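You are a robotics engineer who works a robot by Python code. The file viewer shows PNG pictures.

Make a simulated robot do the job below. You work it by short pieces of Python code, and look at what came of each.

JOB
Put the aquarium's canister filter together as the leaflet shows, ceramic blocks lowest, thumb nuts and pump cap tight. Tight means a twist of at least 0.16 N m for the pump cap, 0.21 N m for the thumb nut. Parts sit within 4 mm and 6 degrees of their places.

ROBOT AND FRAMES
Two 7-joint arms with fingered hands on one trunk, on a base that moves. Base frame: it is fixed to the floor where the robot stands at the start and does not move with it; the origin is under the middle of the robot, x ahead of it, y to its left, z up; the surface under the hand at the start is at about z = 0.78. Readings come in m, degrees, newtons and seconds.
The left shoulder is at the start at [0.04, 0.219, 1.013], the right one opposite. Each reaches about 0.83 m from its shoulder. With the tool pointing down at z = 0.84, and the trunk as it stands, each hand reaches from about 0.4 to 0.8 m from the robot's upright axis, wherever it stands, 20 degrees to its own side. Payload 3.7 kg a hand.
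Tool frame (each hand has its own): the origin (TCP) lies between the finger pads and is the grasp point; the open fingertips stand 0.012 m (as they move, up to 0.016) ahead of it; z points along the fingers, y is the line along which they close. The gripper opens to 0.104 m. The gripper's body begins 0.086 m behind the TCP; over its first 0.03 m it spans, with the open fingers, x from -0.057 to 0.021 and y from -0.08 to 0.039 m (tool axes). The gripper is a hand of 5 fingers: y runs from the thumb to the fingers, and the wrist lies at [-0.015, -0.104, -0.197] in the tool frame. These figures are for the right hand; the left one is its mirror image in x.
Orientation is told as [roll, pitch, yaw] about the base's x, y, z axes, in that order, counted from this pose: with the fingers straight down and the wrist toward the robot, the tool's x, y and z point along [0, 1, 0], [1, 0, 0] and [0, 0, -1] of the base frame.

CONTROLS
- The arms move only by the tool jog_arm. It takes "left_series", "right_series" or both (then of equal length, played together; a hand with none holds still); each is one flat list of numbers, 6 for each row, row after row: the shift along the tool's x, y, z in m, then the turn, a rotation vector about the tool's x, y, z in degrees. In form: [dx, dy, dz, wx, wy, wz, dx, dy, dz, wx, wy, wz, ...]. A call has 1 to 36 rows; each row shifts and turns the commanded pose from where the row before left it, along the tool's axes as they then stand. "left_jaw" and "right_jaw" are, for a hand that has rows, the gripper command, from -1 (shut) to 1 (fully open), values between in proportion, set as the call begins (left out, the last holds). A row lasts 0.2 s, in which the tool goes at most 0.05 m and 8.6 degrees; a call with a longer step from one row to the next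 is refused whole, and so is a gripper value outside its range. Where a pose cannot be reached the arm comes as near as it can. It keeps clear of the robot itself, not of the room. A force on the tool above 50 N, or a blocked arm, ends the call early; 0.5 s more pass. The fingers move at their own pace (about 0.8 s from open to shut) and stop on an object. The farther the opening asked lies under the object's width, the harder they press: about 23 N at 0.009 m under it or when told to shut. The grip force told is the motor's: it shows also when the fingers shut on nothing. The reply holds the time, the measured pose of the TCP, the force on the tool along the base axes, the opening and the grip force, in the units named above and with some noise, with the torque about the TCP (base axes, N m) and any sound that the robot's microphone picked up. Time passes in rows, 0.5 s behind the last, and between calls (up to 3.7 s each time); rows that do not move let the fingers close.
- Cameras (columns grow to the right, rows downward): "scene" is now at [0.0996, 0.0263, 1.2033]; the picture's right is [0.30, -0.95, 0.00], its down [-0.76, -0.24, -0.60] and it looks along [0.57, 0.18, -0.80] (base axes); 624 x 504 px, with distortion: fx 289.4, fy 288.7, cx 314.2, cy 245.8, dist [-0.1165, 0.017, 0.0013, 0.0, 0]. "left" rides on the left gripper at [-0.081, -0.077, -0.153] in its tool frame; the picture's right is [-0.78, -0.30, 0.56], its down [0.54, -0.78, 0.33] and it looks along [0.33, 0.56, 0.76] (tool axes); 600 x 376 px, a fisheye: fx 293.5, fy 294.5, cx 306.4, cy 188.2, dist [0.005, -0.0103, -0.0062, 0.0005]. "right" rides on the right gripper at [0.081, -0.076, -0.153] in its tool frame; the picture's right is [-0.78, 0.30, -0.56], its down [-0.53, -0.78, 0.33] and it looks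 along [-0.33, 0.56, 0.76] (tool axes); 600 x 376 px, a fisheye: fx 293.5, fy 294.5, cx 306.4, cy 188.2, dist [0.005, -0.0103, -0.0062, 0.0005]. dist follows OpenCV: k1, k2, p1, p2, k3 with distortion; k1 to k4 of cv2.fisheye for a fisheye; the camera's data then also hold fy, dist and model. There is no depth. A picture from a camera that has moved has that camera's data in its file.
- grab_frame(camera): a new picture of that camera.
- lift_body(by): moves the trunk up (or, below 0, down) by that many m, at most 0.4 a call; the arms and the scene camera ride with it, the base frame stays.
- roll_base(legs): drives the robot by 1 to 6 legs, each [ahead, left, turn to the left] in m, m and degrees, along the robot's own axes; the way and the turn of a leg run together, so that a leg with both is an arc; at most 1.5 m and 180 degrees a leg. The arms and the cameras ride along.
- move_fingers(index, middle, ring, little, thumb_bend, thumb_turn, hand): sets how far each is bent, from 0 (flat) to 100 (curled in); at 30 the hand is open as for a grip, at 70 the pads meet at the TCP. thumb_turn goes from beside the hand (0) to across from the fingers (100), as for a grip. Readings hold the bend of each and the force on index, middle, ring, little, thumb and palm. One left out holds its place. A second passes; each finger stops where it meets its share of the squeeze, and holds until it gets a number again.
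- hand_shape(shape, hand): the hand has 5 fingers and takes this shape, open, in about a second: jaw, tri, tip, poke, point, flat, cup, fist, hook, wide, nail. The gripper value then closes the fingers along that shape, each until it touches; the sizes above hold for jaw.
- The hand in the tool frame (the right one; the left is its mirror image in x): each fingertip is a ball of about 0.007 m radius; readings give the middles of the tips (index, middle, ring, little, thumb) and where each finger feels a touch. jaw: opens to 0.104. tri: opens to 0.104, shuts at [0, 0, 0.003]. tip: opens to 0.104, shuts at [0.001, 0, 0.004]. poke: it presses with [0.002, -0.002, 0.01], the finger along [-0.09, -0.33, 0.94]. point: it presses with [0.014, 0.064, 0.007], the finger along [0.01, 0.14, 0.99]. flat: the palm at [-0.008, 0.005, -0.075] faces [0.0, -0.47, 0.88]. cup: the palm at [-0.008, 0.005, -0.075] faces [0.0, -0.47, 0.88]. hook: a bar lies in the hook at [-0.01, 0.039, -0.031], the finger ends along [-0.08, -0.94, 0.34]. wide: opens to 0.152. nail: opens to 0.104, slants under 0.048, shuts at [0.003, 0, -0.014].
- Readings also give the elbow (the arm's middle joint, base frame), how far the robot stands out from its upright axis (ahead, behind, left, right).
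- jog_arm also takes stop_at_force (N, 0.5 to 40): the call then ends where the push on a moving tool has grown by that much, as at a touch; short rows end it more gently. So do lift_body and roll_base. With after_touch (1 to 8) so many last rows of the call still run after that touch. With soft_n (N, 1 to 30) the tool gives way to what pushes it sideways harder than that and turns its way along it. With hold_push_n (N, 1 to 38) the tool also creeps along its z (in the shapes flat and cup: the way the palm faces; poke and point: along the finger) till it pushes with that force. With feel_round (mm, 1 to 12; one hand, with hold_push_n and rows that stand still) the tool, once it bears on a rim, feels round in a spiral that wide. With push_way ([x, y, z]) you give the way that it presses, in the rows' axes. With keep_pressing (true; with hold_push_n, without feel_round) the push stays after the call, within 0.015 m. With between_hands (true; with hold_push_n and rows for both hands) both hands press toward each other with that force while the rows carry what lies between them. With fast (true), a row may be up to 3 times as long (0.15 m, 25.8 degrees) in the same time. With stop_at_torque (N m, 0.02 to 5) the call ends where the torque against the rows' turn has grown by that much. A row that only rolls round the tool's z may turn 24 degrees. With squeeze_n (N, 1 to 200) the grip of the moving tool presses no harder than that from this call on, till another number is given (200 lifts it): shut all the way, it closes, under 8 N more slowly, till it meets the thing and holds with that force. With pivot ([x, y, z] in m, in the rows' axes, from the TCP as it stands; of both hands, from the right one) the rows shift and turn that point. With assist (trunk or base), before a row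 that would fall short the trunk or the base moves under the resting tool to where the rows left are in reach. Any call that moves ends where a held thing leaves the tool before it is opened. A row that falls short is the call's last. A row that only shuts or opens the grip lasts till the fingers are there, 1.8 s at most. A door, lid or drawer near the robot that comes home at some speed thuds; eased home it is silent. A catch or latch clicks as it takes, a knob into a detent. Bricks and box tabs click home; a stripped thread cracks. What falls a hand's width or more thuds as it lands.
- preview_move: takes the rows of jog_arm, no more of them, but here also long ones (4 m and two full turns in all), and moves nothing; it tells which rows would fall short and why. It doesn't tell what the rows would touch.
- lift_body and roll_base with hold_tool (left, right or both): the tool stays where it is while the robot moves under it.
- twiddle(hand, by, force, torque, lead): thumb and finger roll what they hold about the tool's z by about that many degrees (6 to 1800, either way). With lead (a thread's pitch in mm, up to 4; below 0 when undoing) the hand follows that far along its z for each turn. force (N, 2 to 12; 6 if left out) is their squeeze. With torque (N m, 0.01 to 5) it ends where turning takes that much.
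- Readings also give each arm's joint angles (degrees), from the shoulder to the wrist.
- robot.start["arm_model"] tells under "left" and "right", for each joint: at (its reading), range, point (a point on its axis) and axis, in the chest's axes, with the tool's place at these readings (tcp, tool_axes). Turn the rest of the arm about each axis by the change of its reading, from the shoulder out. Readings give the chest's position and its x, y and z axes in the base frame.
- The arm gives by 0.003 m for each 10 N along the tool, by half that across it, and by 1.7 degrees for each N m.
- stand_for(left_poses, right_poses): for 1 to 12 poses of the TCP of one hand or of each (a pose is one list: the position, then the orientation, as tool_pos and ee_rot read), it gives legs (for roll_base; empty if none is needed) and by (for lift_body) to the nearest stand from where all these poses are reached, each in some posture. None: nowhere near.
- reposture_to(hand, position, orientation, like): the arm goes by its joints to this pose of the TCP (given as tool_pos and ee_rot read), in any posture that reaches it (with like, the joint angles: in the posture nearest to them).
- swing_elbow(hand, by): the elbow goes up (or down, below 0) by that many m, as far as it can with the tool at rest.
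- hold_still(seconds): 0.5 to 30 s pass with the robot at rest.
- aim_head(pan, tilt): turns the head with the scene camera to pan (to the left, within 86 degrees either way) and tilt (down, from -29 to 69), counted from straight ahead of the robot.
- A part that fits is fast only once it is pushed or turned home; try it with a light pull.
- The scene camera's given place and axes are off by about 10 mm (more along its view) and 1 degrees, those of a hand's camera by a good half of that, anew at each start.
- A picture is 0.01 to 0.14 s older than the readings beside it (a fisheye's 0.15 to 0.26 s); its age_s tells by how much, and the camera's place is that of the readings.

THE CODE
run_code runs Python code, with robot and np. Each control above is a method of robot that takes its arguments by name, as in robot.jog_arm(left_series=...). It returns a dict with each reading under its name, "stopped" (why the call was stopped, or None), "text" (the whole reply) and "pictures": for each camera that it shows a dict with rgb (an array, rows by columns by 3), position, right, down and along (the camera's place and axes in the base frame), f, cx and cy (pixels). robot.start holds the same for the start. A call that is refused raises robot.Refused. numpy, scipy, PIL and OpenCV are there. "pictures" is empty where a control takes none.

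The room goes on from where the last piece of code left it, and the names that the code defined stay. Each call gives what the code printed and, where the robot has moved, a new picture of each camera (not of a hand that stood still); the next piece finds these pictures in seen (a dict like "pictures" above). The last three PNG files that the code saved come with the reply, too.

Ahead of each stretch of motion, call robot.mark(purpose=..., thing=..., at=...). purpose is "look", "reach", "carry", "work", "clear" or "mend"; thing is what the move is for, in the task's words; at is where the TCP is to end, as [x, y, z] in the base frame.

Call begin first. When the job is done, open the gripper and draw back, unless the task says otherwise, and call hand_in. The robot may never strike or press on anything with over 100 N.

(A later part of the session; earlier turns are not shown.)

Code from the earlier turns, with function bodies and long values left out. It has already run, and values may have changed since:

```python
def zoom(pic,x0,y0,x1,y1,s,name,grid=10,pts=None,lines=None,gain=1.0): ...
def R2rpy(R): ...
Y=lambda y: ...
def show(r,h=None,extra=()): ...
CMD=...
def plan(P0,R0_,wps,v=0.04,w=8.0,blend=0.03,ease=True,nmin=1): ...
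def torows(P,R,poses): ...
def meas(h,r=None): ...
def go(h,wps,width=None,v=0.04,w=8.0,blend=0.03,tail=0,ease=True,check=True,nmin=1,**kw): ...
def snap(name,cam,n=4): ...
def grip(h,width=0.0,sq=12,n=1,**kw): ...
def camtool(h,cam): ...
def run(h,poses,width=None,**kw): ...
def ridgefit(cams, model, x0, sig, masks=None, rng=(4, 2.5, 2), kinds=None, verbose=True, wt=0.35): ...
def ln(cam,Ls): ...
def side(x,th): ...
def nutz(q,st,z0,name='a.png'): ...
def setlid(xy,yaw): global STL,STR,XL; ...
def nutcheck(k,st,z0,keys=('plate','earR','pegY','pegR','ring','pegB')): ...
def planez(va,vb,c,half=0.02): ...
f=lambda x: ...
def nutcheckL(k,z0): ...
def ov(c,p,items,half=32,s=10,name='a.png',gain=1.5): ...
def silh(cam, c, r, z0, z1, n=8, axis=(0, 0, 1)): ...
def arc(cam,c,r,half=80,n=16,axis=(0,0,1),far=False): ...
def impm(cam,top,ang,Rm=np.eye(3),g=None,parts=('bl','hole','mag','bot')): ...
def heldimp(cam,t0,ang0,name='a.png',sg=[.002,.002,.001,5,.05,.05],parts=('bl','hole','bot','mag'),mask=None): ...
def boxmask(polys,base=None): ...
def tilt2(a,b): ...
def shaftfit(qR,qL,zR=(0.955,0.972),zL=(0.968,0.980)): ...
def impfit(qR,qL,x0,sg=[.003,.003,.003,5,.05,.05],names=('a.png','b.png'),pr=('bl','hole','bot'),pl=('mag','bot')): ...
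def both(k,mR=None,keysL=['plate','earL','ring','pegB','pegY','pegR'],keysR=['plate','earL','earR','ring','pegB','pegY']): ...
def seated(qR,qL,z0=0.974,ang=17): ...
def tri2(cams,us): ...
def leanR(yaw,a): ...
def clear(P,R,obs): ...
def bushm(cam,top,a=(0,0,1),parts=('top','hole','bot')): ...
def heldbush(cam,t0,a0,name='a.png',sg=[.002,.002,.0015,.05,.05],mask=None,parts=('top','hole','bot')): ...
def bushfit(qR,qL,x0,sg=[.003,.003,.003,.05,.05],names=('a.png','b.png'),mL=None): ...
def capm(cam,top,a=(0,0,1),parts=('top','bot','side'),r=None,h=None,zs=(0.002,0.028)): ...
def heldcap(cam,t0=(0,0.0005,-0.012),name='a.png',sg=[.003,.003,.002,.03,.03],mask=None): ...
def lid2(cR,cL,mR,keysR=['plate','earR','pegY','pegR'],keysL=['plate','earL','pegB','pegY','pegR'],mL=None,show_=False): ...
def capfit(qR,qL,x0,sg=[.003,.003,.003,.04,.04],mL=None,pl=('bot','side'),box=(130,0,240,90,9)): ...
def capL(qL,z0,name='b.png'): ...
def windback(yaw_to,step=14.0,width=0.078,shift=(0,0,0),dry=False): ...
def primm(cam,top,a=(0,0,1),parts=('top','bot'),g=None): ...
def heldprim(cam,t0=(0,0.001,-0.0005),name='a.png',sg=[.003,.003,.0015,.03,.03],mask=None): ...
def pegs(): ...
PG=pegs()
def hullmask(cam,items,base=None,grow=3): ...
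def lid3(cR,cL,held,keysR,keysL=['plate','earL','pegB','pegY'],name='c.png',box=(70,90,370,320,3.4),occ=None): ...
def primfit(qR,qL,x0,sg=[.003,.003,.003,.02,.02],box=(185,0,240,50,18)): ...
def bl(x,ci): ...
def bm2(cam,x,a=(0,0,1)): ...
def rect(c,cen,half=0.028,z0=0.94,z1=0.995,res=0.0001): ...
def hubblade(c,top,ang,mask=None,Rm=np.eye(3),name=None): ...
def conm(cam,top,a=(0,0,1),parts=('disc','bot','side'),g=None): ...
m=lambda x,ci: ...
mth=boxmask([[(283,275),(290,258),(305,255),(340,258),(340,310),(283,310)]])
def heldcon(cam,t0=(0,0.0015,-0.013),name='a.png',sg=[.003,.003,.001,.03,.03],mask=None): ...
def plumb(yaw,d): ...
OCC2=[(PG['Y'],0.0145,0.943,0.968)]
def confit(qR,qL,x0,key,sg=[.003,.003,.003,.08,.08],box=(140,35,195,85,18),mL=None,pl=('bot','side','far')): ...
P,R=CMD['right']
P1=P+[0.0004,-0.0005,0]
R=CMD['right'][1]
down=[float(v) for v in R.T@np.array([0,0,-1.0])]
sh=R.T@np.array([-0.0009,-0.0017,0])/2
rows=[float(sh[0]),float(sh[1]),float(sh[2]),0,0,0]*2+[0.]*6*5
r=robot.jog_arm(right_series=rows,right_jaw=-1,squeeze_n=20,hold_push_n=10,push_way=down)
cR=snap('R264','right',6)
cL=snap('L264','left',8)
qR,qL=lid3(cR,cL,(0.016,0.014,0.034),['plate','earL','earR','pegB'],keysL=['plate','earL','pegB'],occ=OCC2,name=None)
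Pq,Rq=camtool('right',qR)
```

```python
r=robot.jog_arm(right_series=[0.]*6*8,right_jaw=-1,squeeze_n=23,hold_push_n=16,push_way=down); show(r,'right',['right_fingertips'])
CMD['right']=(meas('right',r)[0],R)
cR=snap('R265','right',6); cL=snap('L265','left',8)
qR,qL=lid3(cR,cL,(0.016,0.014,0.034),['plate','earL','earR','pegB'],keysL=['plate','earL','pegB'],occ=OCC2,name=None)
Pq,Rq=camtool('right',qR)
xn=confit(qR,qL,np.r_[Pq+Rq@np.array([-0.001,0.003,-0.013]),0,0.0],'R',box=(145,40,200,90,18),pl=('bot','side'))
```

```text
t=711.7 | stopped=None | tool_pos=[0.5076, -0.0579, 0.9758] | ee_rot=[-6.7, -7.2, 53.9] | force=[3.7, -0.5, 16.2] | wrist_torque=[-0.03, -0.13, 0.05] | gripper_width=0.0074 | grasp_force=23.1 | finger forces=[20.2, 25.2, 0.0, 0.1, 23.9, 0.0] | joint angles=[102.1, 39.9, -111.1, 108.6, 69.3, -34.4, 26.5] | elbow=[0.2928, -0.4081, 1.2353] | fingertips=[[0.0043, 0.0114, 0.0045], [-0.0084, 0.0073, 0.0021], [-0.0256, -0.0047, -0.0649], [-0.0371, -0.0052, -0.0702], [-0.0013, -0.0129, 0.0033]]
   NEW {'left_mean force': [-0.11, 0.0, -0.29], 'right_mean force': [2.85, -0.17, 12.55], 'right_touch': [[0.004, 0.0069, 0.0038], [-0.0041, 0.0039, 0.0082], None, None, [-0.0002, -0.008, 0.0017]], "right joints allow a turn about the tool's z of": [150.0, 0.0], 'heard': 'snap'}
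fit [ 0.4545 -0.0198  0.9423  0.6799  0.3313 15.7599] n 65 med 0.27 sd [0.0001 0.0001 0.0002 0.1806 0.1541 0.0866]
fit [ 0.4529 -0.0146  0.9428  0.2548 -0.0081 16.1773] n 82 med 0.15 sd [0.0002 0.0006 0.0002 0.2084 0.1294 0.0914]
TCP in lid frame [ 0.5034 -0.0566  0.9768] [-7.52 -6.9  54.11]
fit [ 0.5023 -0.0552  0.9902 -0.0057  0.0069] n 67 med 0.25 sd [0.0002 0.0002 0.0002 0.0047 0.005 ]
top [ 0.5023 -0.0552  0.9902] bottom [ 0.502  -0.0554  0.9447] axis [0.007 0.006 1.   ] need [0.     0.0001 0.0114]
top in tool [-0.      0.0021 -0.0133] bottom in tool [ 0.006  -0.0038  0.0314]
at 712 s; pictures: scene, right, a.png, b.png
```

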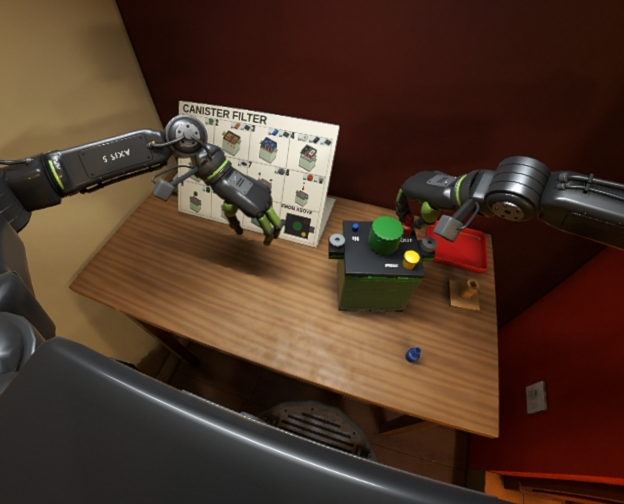

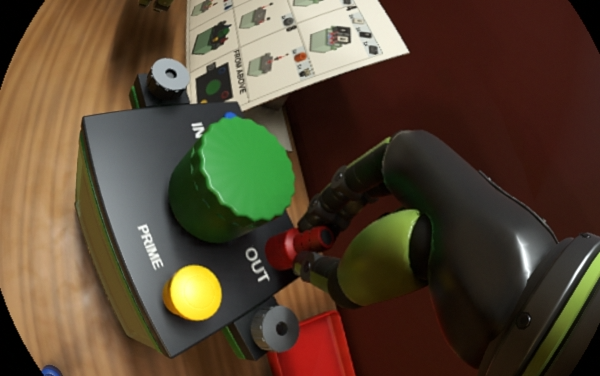

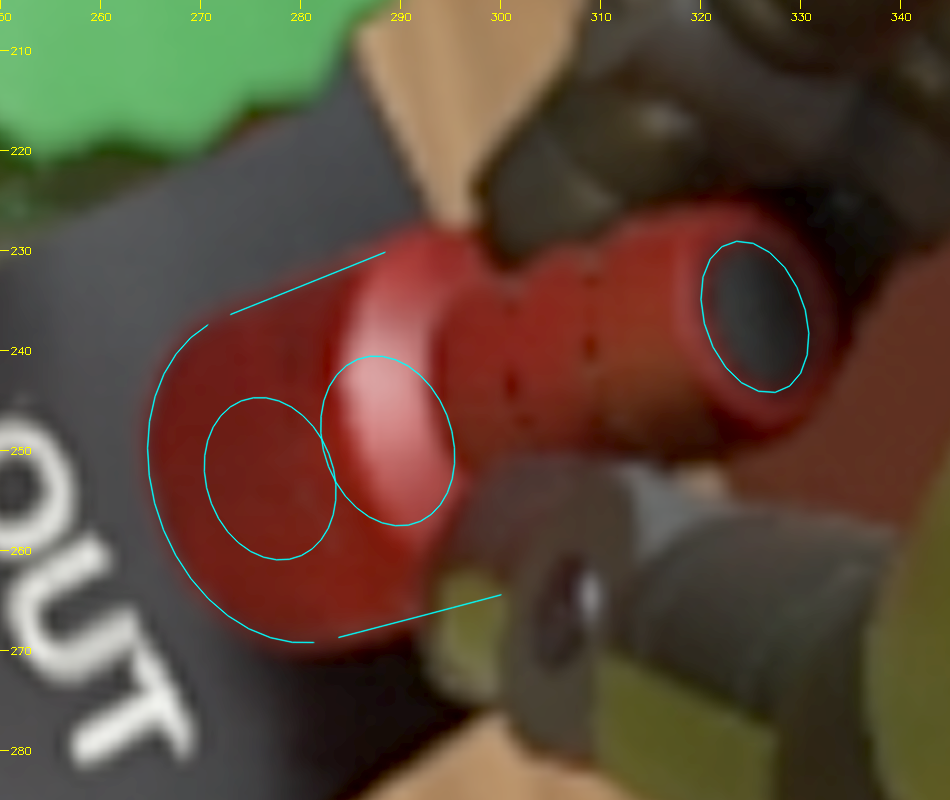

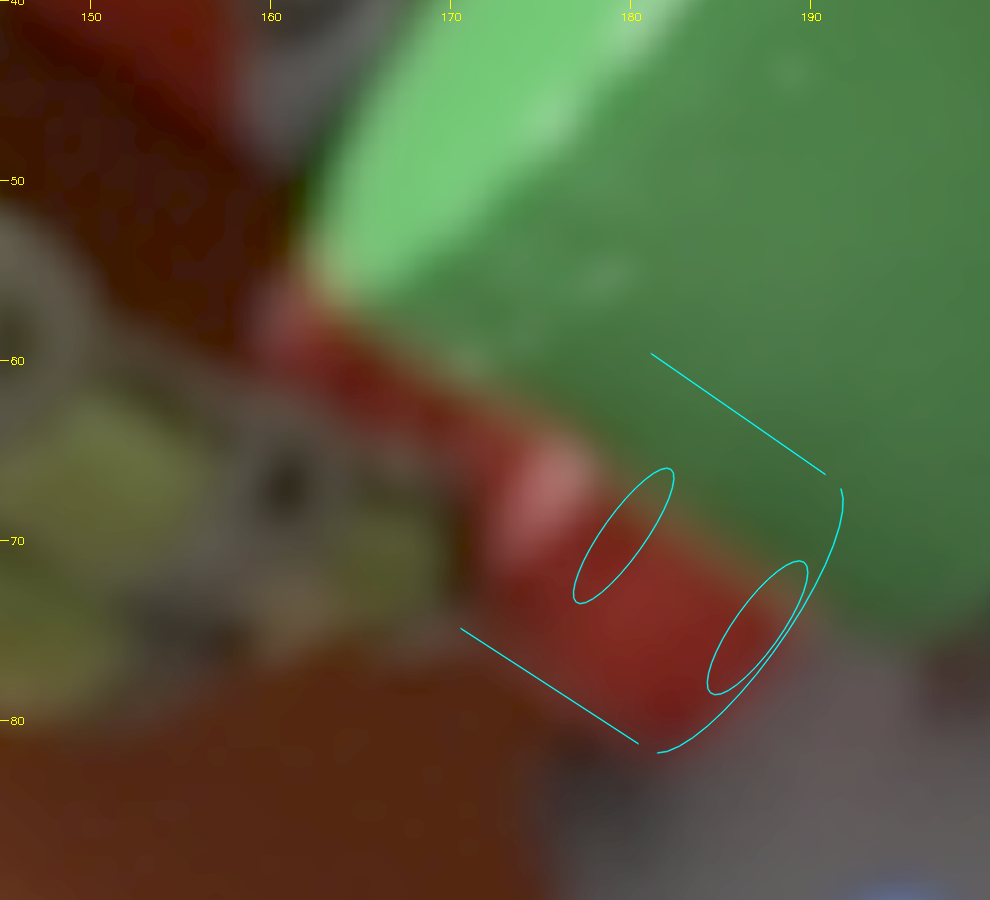

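```python
robot.mark(purpose='work',thing='red hose connector',at=[0.507,-0.058,0.977])
P,R=CMD['right']
up=R.T@np.array([0,0,1.])
rows=[]
for d in (0.002,0.002,0.002,0,0,0): rows+=list(up*d)+[0,0,0]
r=robot.jog_arm(right_series=[float(x) for x in rows]); show(r,'right',['right_mean force','heard'])
```

```text
t=713.0 | stopped=None | tool_pos=[0.5074, -0.0579, 0.9762] | ee_rot=[-6.7, -6.8, 53.7] | force=[2.4, 0.2, 6.5] | wrist_torque=[0.0, -0.13, 0.1] | gripper_width=0.0072 | grasp_force=22.9 | finger forces=[19.2, 20.5, 0.0, 0.0, 22.2, 0.1] | joint angles=[102.3, 39.9, -110.9, 108.8, 69.8, -34.9, 26.3] | elbow=[0.2928, -0.4081, 1.2353] | mean force=[2.46, 0.73, 6.35]
   NEW {'left_mean force': [-0.16, -0.25, 0.0], 'right_mean force': [2.46, 0.73, 6.35], 'right_touch': [[0.004, 0.0074, 0.0043], [-0.0045, 0.0038, 0.0067], None, None, [0.0003, -0.009, 0.0028]], "right joints allow a turn about the tool's z of": [150.0, 0.0]}
at 713 s; pictures: scene
```

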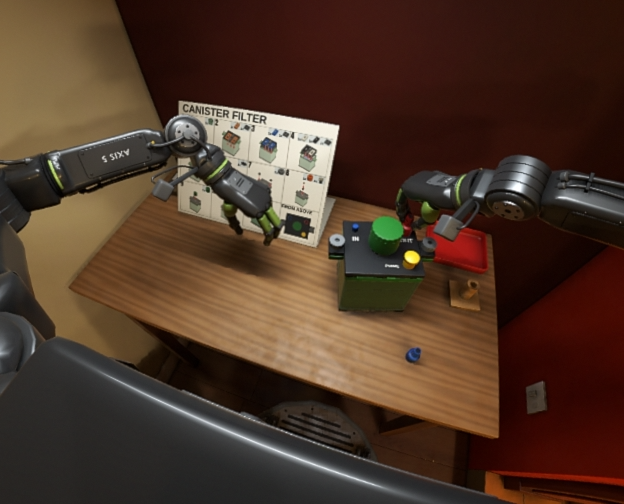

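```python
rows=[]
for d in (0.002,0.002,0.001,0,0,0): rows+=list(up*d)+[0,0,0]
r=robot.jog_arm(right_series=[float(x) for x in rows]); show(r,'right',['right_mean force','heard'])
```

```text
t=714.3 | stopped=None | tool_pos=[0.5055, -0.0591, 0.9769] | ee_rot=[-6.6, -6.6, 53.8] | force=[4.5, 2.8, -0.2] | wrist_torque=[-0.02, -0.13, 0.04] | gripper_width=0.0068 | grasp_force=23.3 | finger forces=[19.1, 18.7, 0.0, 0.0, 19.1, 0.0] | joint angles=[102.5, 40.1, -110.8, 109.2, 70.0, -35.2, 26.3] | elbow=[0.2898, -0.4073, 1.2377] | mean force=[4.66, 2.86, -1.41]
   NEW {'left_mean force': [0.33, -0.44, 0.14], 'right_mean force': [4.66, 2.86, -1.41], 'right_touch': [[0.0045, 0.0082, 0.0048], [-0.0044, 0.0046, 0.0067], None, None, [0.0005, -0.0083, 0.0027]], "right joints allow a turn about the tool's z of": [150.0, -10.0]}
at 714 s; pictures: scene
```

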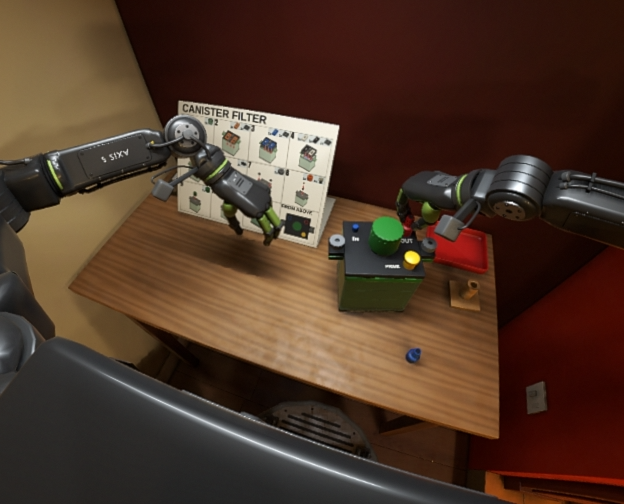

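```python
robot.mark(purpose='clear',thing='red hose connector',at=[0.505,-0.059,1.04])
r=grip('right',0.032,sq=12,n=3)
print(r.get('heard'), r.get('right_mean force'))
CMD['right']=meas('right',r)
cR=snap('R266','right'); cL=snap('L266','left')
zoom(cR,200,140,420,330,4.5,'a.png',20,gain=1.6)
zoom(cL,110,20,260,140,7,'b.png',10,gain=1.8)
```

```text
t=716.3 | stopped=None | tool_pos=[0.5051, -0.0594, 0.9768] | ee_rot=[-6.6, -6.5, 53.8] | force=[1.0, -0.1, 0.0] | wrist_torque=[0.01, 0.01, 0.04] | gripper_width=0.0335 | grasp_force=0.1 | finger forces=[0.1, 0.1, 0.0, 0.0, 0.0, 0.0] | joint angles=[102.4, 40.0, -110.9, 108.9, 70.3, -35.2, 26.1] | elbow=[0.2923, -0.4082, 1.2384] | fingertips=[[0.0085, 0.0232, 0.0038], [-0.0091, 0.0224, 0.0027], [-0.0255, -0.0076, -0.0562], [-0.0376, -0.0069, -0.0624], [-0.0006, -0.0242, 0.0028]]
   NEW {'left_mean force': [-0.04, -0.21, 0.02], 'right_mean force': [0.87, 0.47, -0.38], "right joints allow a turn about the tool's z of": [150.0, 0.0]}
None [0.87, 0.47, -0.38]
at 716 s; pictures: scene, right, a.png, b.png
```

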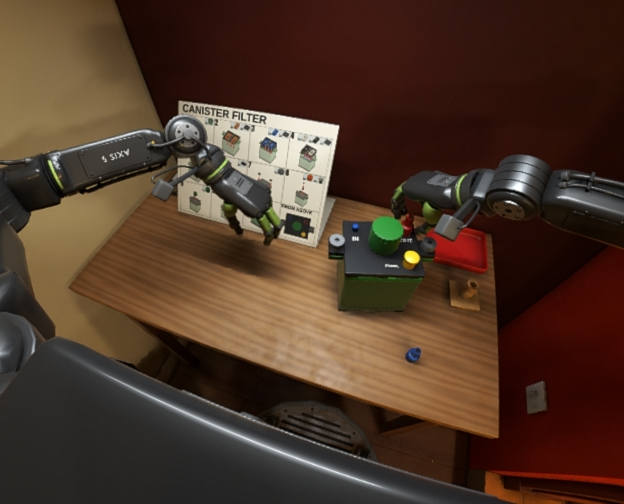

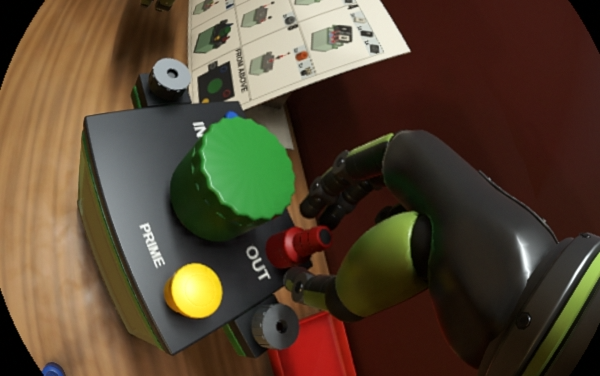

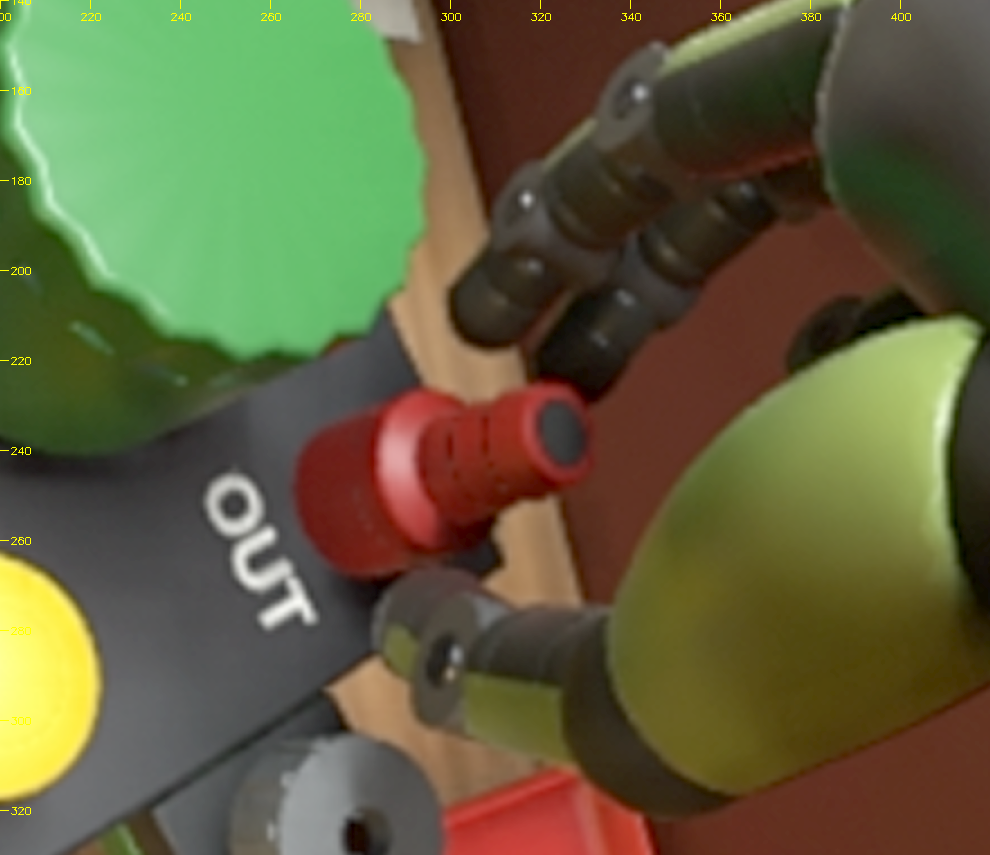

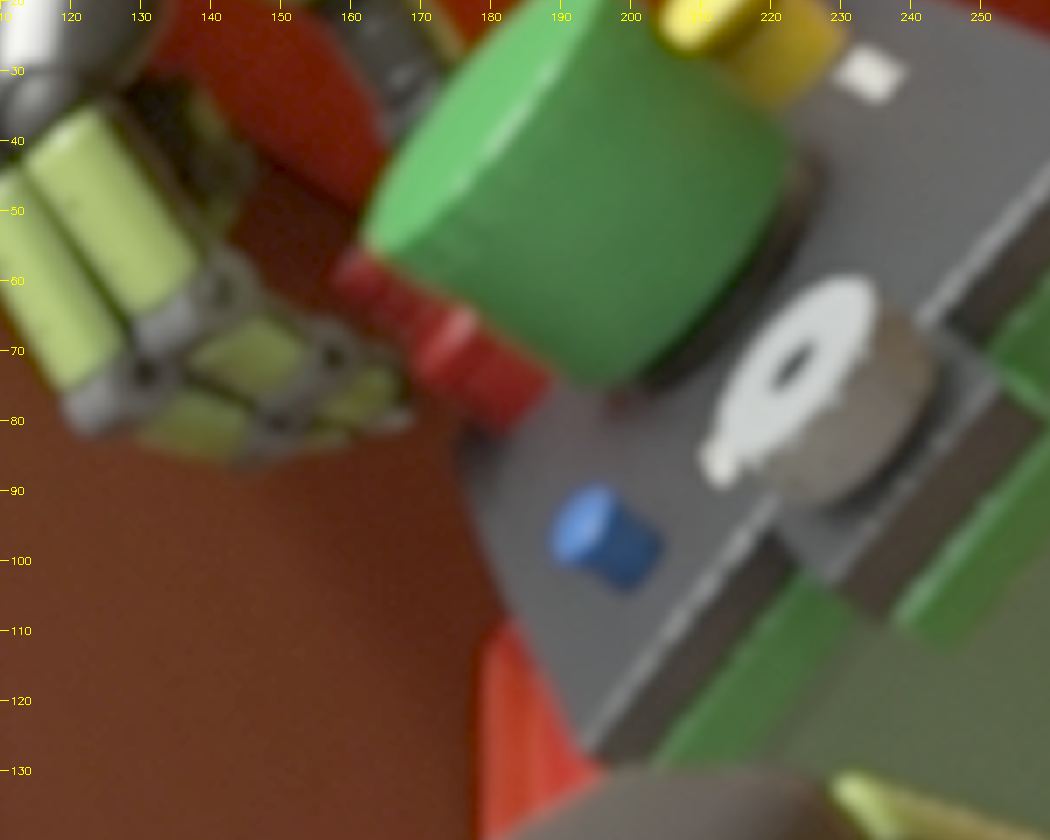

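```python
P,R=CMD['right']
BC=np.array([0.319,-0.139,0.826])
robot.mark(purpose='reach',thing='blue hose connector',at=[0.319,-0.140,0.814])
wps=[(P+[0,0,0.02],R),(P+[-0.002,-0.002,0.062],Y(58)),(np.array([0.34,-0.15,1.02]),Y(84)),(np.array([0.319,-0.140,0.93]),Y(88)),(np.array([0.319,-0.140,0.850]),Y(88))]
poses=plan(P,R,wps,0.04,8.0,0.03,True,1)
print(len(poses)); print(np.array([p for p,_ in poses]).round(3))
print(robot.preview_move(right_series=torows(P,R,poses))['text'][:400])
```

```text
12
[[ 0.505 -0.059  0.995]
 [ 0.504 -0.061  1.02 ]
 [ 0.483 -0.072  1.036]
 [ 0.448 -0.091  1.032]
 [ 0.414 -0.11   1.029]
 [ 0.379 -0.129  1.025]
 [ 0.346 -0.145  1.014]
 [ 0.33  -0.145  0.979]
 [ 0.322 -0.142  0.941]
 [ 0.319 -0.14   0.901]
 [ 0.319 -0.14   0.868]
 [ 0.319 -0.14   0.85 ]]
every row is in reach
right fingertips at the last pose, as now bent (base frame): [[0.31, -0.116, 0.846], [0.327, -0.117, 0.846], [0.342, -0.148, 0.906], [0.354, -0.149, 0.912], [0.316, -0.165, 0.847]]
at 716 s; pictures: scene
```

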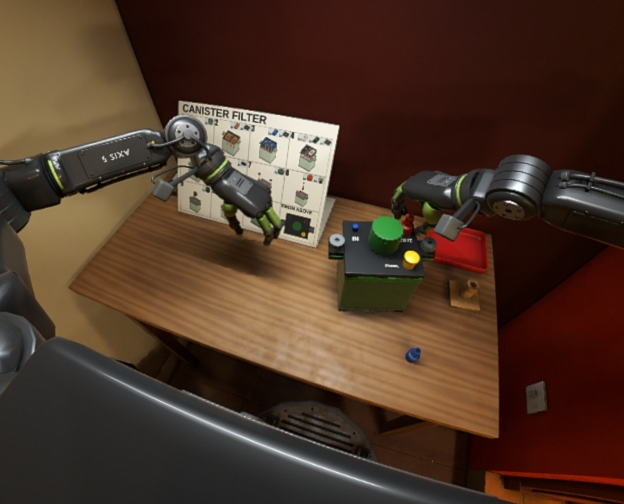

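```python
r=go('right',wps,v=0.04)
cR=snap('R267','right')
zoom(cR,220,190,360,310,7,'a.png',10,gain=1.6,lines=ln(cR,conm(cR,BC)))
```

```text
t=719.1 | stopped=None | tool_pos=[0.3154, -0.1403, 0.8483] | ee_rot=[0.1, 0.2, 87.7] | force=[-0.4, -0.2, -0.3] | wrist_torque=[-0.02, 0.0, 0.03] | gripper_width=0.0335 | grasp_force=0.1 | finger forces=[0.0, 0.0, 0.0, 0.0, 0.1, 0.0] | joint angles=[85.5, 60.9, -115.5, 124.9, 91.2, -34.1, -33.1] | elbow=[0.2073, -0.4899, 1.1651]
   NEW {"right joints allow a turn about the tool's z of": [110.0, -210.0]}
   meas-cmd mm [-3.6 -0.3 -1.7] deg [-0.2   0.11 -0.3 ] rows 12
at 719 s; pictures: scene, right, a.png
```

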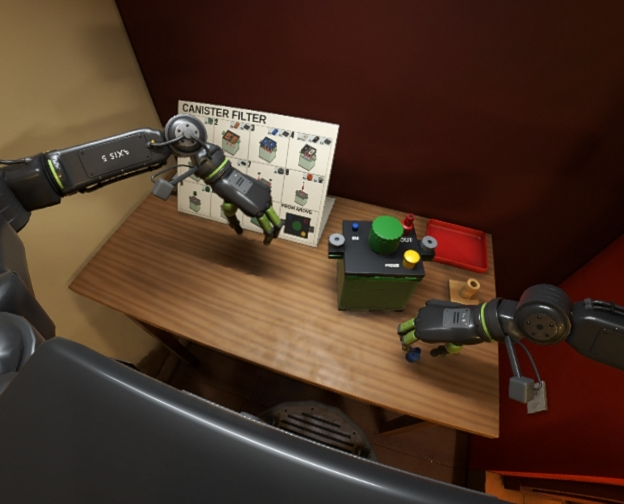

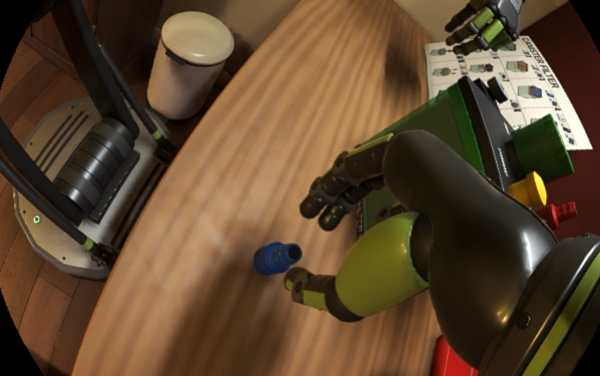

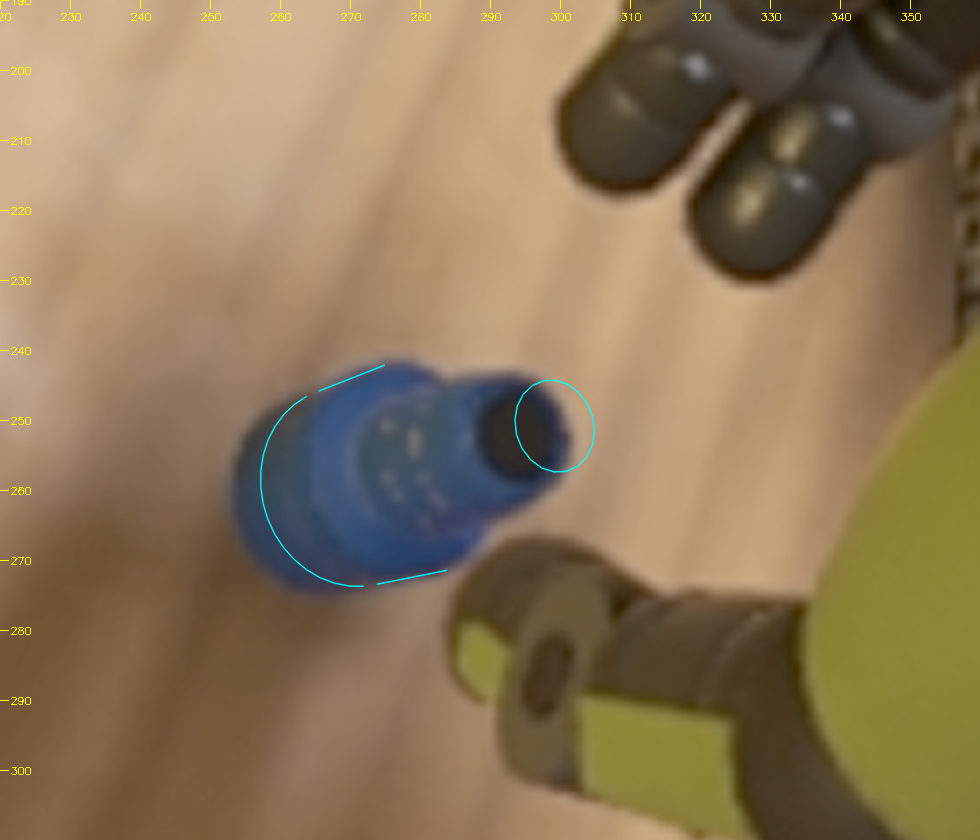

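```python
mk=boxmask([[(283,275),(286,267),(298,264),(320,275),(320,310),(283,310)]])
for zt in (0.8255,):
    m=lambda x,ci:conm(cR,np.r_[x[:2],x[2]],parts=('disc','bot','side','far'))
    x=ridgefit(cR,m,[0.3155,-0.139,zt],[.004,.004,.0007],mk,rng=(4,2.5,1.5))
    P,R=camtool('right',cR); print('in tool',(R.T@(x-P)).round(4),P.round(4))
zoom(cR,240,220,320,290,12,'a.png',10,gain=1.6,lines=ln(cR,m(x,0)))
BC=x.copy()
```

```text
fit [ 0.3167 -0.1409  0.8237] n 65 med 0.25 sd [0.0002 0.0002 0.0006]
in tool [-0.0023 -0.0004  0.0251] [ 0.3145 -0.1404  0.8488]
at 719 s; pictures: a.png
```

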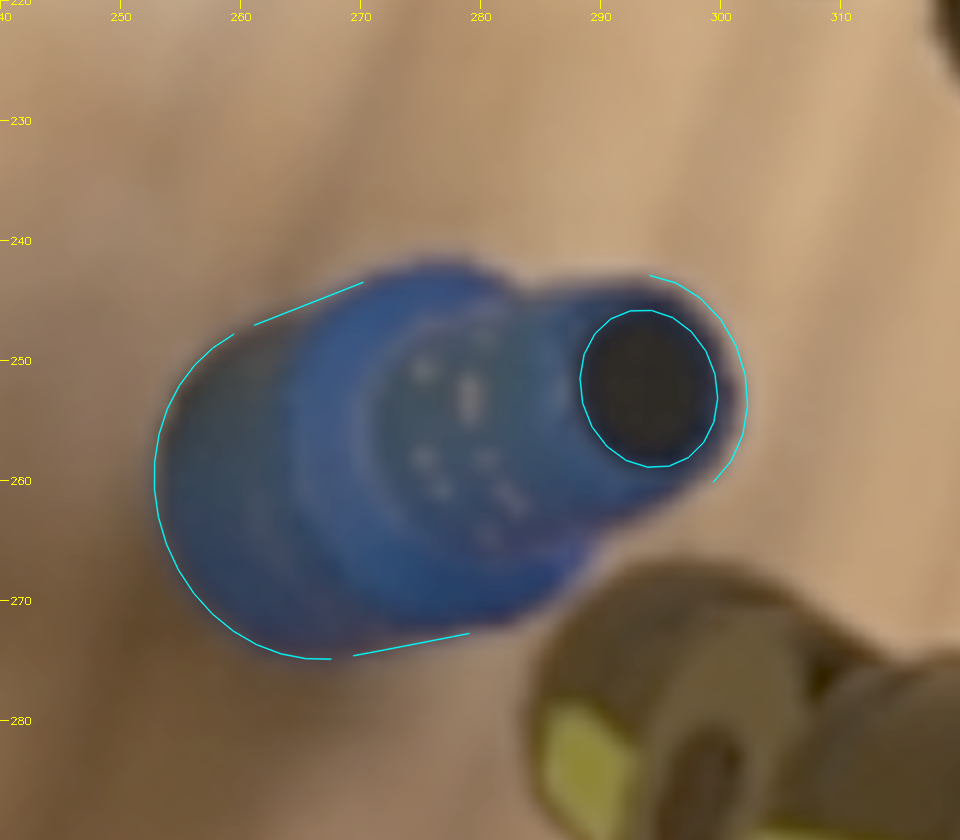

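```python
P,R=CMD['right']
r=go('right',[(P+[0.0015,-0.002,-0.012],R),(P+[0.0015,-0.002,-0.035],R)],v=0.015,blend=0.006)
cR=snap('R268','right')
mk=boxmask([[(283,275),(286,267),(298,264),(320,275),(320,310),(283,310)]])
x=heldcon(cR,t0=(0,0.001,-0.012),mask=mk,sg=[.003,.003,.001,.005,.005])
```

```text
t=720.4 | stopped=None | tool_pos=[0.318, -0.1401, 0.8162] | ee_rot=[0.0, 0.1, 87.7] | force=[0.0, 0.1, 0.0] | wrist_torque=[0.0, 0.01, -0.02] | gripper_width=0.0335 | grasp_force=0.0 | finger forces=[0.0, 0.1, 0.0, 0.0, 0.1, 0.0] | joint angles=[81.6, 58.5, -117.7, 120.8, 89.1, -29.7, -35.1] | elbow=[0.2188, -0.4809, 1.1529]
   NEW {"right joints allow a turn about the tool's z of": [0.0, -210.0]}
   meas-cmd mm [-2.5  1.9  1.2] deg [-0.1  0.  -0.3] rows 4
fit [ 0.3179 -0.1389  0.8262  0.0022 -0.0028] n 47 med 0.17 sd [0.0003 0.0003 0.0006 0.0031 0.0034]
top in tool [-0.0012  0.0013 -0.0117] bottom in tool [-0.0015  0.0016  0.0338] tilt [ 0.1 -0.2]
at 720 s; pictures: scene, right, a.png
```

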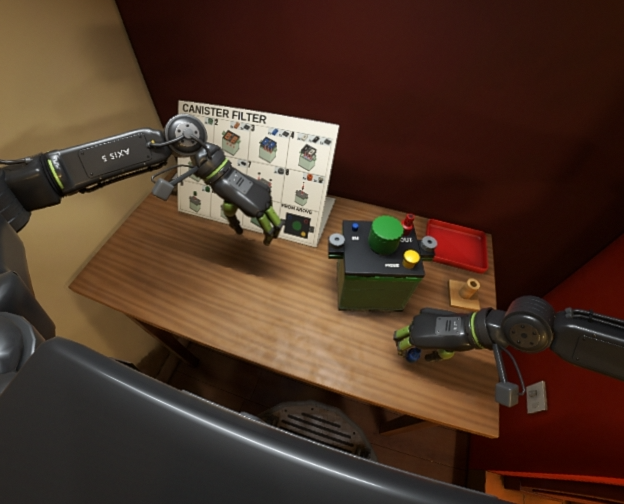

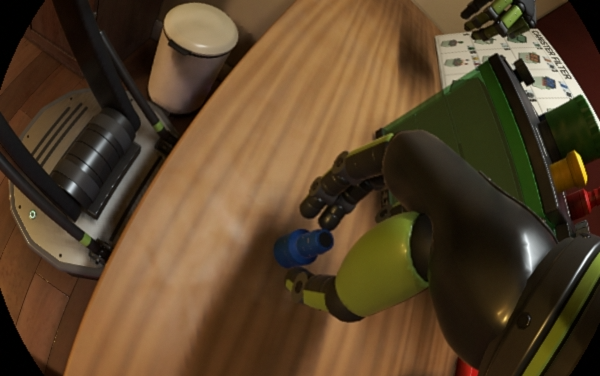

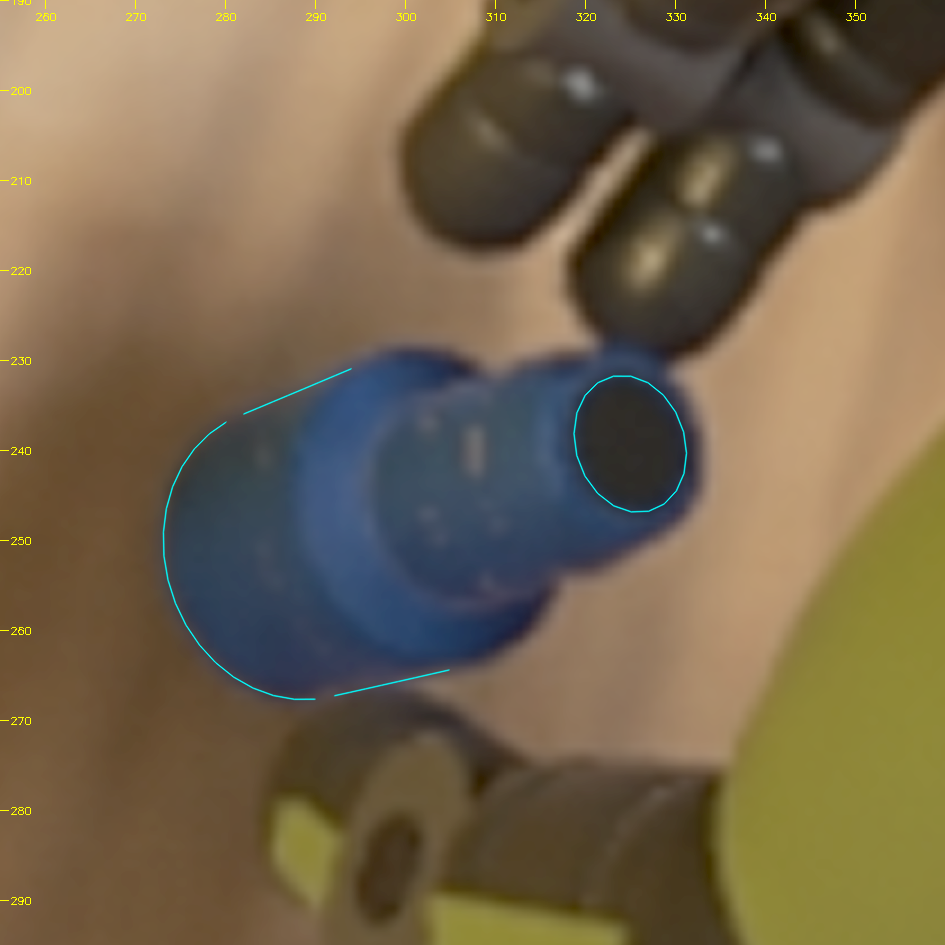

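```python
r=grip('right',0.0,sq=7.5,n=1)
cR=snap('R269','right')
x=heldcon(cR,t0=(-0.001,0.001,-0.0117),mask=mth)
```

```text
t=721.7 | stopped=None | tool_pos=[0.318, -0.1403, 0.8165] | ee_rot=[0.0, 0.2, 87.7] | force=[-0.5, -1.1, 0.5] | wrist_torque=[-0.02, 0.0, -0.01] | gripper_width=0.0058 | grasp_force=5.0 | finger forces=[1.1, 3.4, 0.0, 0.0, 3.7, 0.0] | joint angles=[81.6, 58.6, -117.7, 120.8, 89.2, -29.8, -35.1] | elbow=[0.2162, -0.4813, 1.1528] | fingertips=[[0.0086, 0.007, 0.0041], [-0.0082, 0.0094, 0.0052], [-0.0255, -0.0076, -0.0562], [-0.0376, -0.0069, -0.0624], [0.0, -0.0174, 0.0039]]
   NEW {'left_mean force': [0.05, -0.02, 0.13], 'right_mean force': [-0.09, -0.14, 0.24], 'right_touch': [[0.0044, 0.0031, 0.004], [-0.0046, 0.0051, 0.0064], None, None, [-0.0006, -0.0111, 0.0039]], "right joints allow a turn about the tool's z of": [0.0, -210.0]}
fit [ 0.3176 -0.1425  0.8276 -0.0322  0.031 ] n 42 med 0.18 sd [0.0006 0.0005 0.0009 0.0067 0.0074]
top in tool [-0.0011 -0.0021 -0.0129] bottom in tool [ 0.0002 -0.0034  0.0326] tilt [-1.8  1.8]
at 722 s; pictures: scene, right, a.png
```

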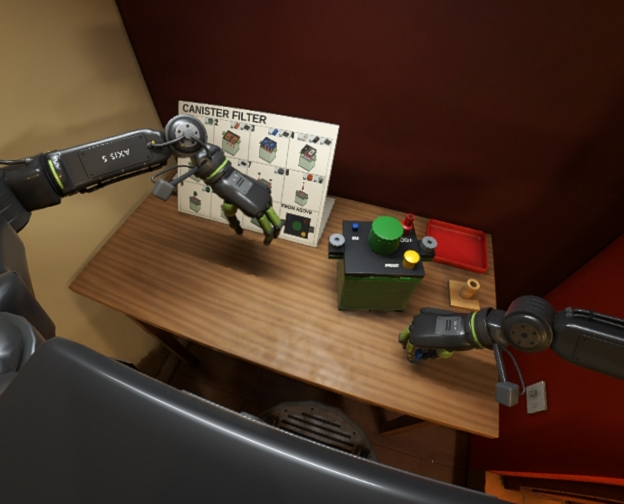

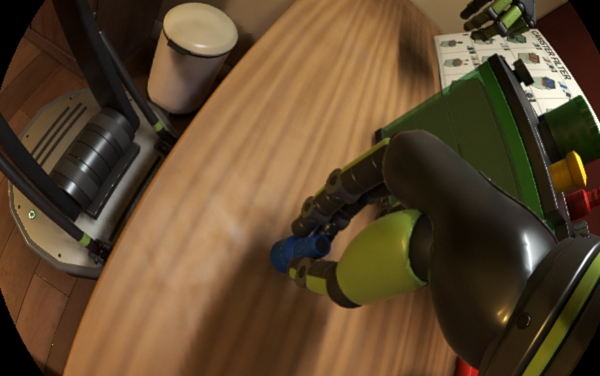

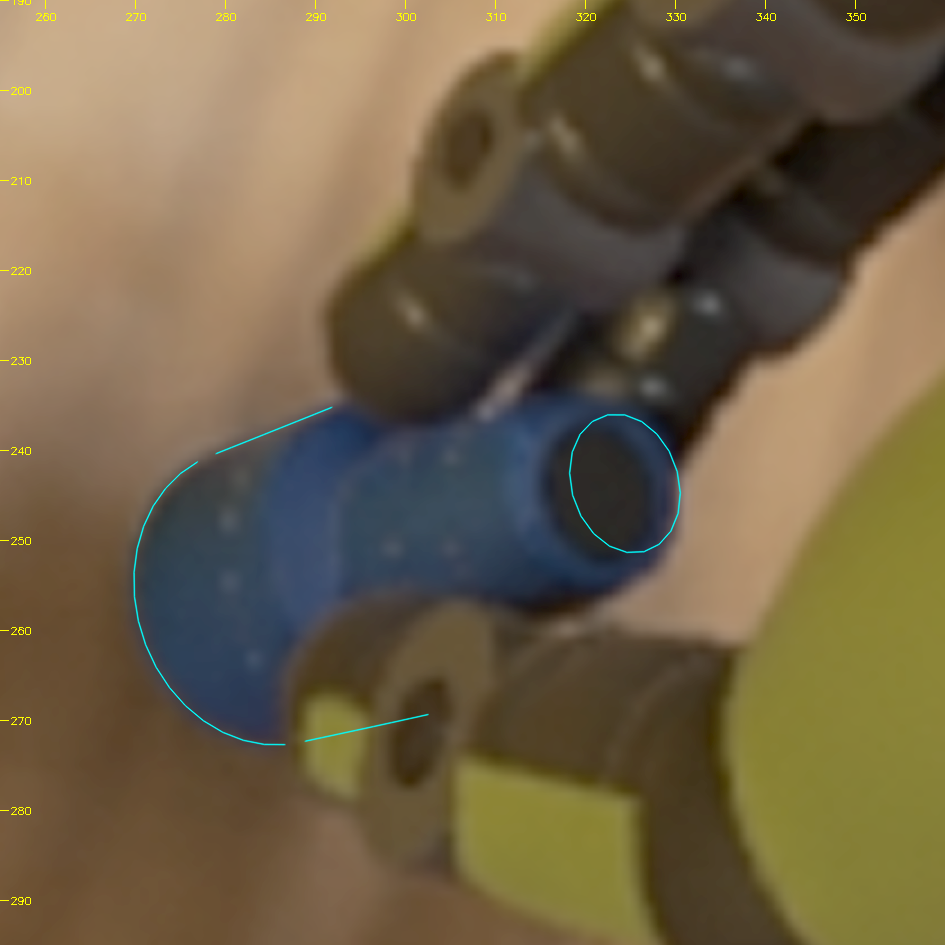

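```python
x=heldcon(cR,t0=(0.0003,-0.003,-0.0117),mask=mth)
P,R=CMD['right']
Yw=Y(15)
tgt=PG['B']+[0,0,0.010+0.034]-Yw@np.array([0.0,-0.003,0])
wps=[(P+[0,0,0.03],R),(np.array([0.325,-0.14,0.98]),Y(84)),(np.array([0.36,-0.10,1.065]),Y(66)),(np.array([0.47,0.035,1.065]),Y(20)),(tgt+[0,0,0.02],Yw),(tgt,Yw)]
poses=plan(P,R,wps,0.035,7.0,0.035,True,1)
print(len(poses)); print(np.array([np.r_[p,R2rpy(r_)[2]] for p,r_ in poses]).round(3))
print(robot.preview_move(right_series=torows(P,R,poses))['text'][:400])
```

```text
fit [ 0.3169 -0.1433  0.826   0.0032 -0.0029] n 45 med 0.1 sd [0.0005 0.0004 0.0008 0.0042 0.0048]
top in tool [-0.0003 -0.003  -0.0113] bottom in tool [-0.0006 -0.0027  0.0342] tilt [ 0.2 -0.2]
18
[[ 0.32  -0.142  0.83  88.   ]
 [ 0.321 -0.142  0.859 87.673]
 [ 0.322 -0.141  0.892 86.606]
 [ 0.323 -0.141  0.926 85.614]
 [ 0.325 -0.14   0.959 84.616]
 [ 0.331 -0.133  0.991 81.527]
 [ 0.342 -0.121  1.02  75.447]
 [ 0.354 -0.107  1.048 69.284]
 [ 0.369 -0.089  1.062 62.586]
 [ 0.384 -0.07   1.065 55.884]
 [ 0.4   -0.051  1.065 49.181]
 [ 0.416 -0.031  1.065 42.479]
 [ 0.432 -0.011  1.065 35.777]
 [ 0.448  0.008  1.065 29.074]
 [ 0.462  0.025  1.062 22.372]
 [ 0.474  0.038  1.043 17.575]
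 [ 0.477  0.041  1.015 15.   ]
 [ 0.478  0.041  1.    15.   ]]
every row is in reach
right fingertips at the last pose, as now bent (base frame): [[0.481, 0.052, 0.996], [0.487, 0.036, 0.995], [0.476, 0.015, 1.056], [0.478, 0.003, 1.062], [0.46, 0.037, 0.996]]
at 722 s; pictures: scene, a.png
```

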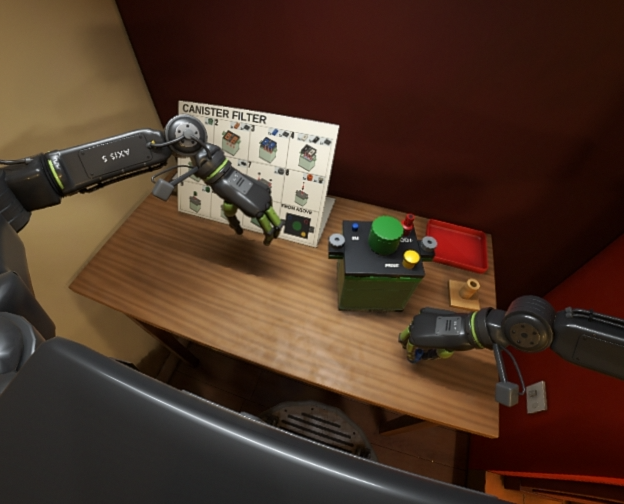

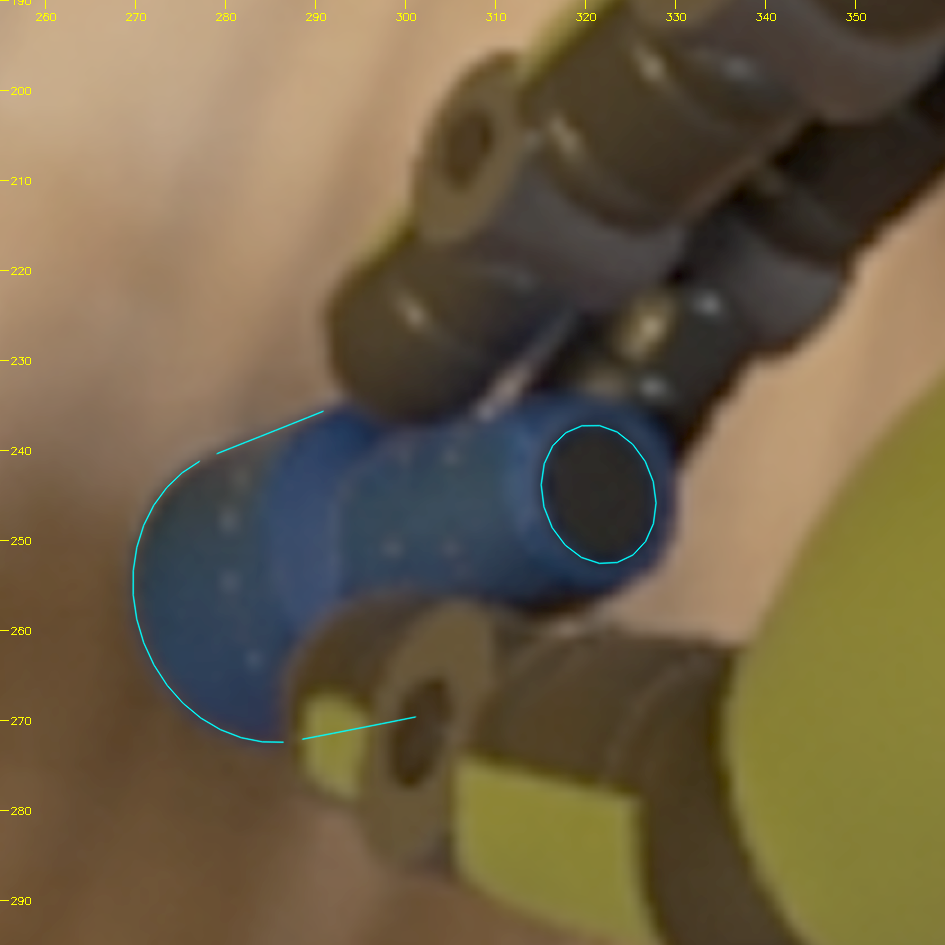

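```python
robot.mark(purpose='carry',thing='blue hose connector',at=[0.4776,0.0413,0.984])
r=go('right',wps,v=0.035,w=7.0,blend=0.035,squeeze_n=9)
print(r.get('right_touch'),r.get('right_fingertips'))
cR=snap('R270','right'); cL=snap('L270','left')
zoom(cL,130,30,240,130,10,'b.png',10,gain=1.8)
x=heldcon(cR,t0=(-0.0003,-0.003,-0.0113),mask=mth)
```

```text
t=726.3 | stopped=None | tool_pos=[0.4765, 0.0416, 0.9977] | ee_rot=[0.1, 0.1, 14.9] | force=[-0.6, 1.3, 0.2] | wrist_torque=[0.02, 0.04, 0.0] | gripper_width=0.0045 | grasp_force=6.5 | finger forces=[2.3, 6.2, 0.0, 0.0, 8.1, 0.0] | joint angles=[110.4, 13.6, -111.2, 105.4, 66.0, -62.4, 87.2] | elbow=[0.3355, -0.2737, 1.2924]
   NEW {'right_touch': [[0.0048, 0.0034, 0.0037], [-0.0063, 0.005, 0.0058], None, None, [-0.0012, -0.0095, 0.0036]], "right joints allow a turn about the tool's z of": [130.0, -160.0]}
   meas-cmd mm [-1.1  0.4 -2.4] deg [ 0.07  0.12 -0.1 ] rows 18
[[0.0048, 0.0034, 0.0037], [-0.0063, 0.005, 0.0058], None, None, [-0.0012, -0.0095, 0.0036]] [[0.0089, 0.0069, 0.0038], [-0.0088, 0.0089, 0.0041], [-0.024, -0.0032, -0.066], [-0.0368, -0.0059, -0.0698], [-0.0004, -0.0141, 0.0033]]
fit [ 0.4719  0.0408  1.0128  0.0463 -0.0238] n 45 med 0.35 sd [0.0006 0.0004 0.0009 0.0056 0.0059]
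top in tool [-0.0005 -0.0049 -0.0138] bottom in tool [ 0.0013 -0.0032  0.0316] tilt [ 2.7 -1.4]
at 726 s; pictures: scene, right, b.png, a.png
```

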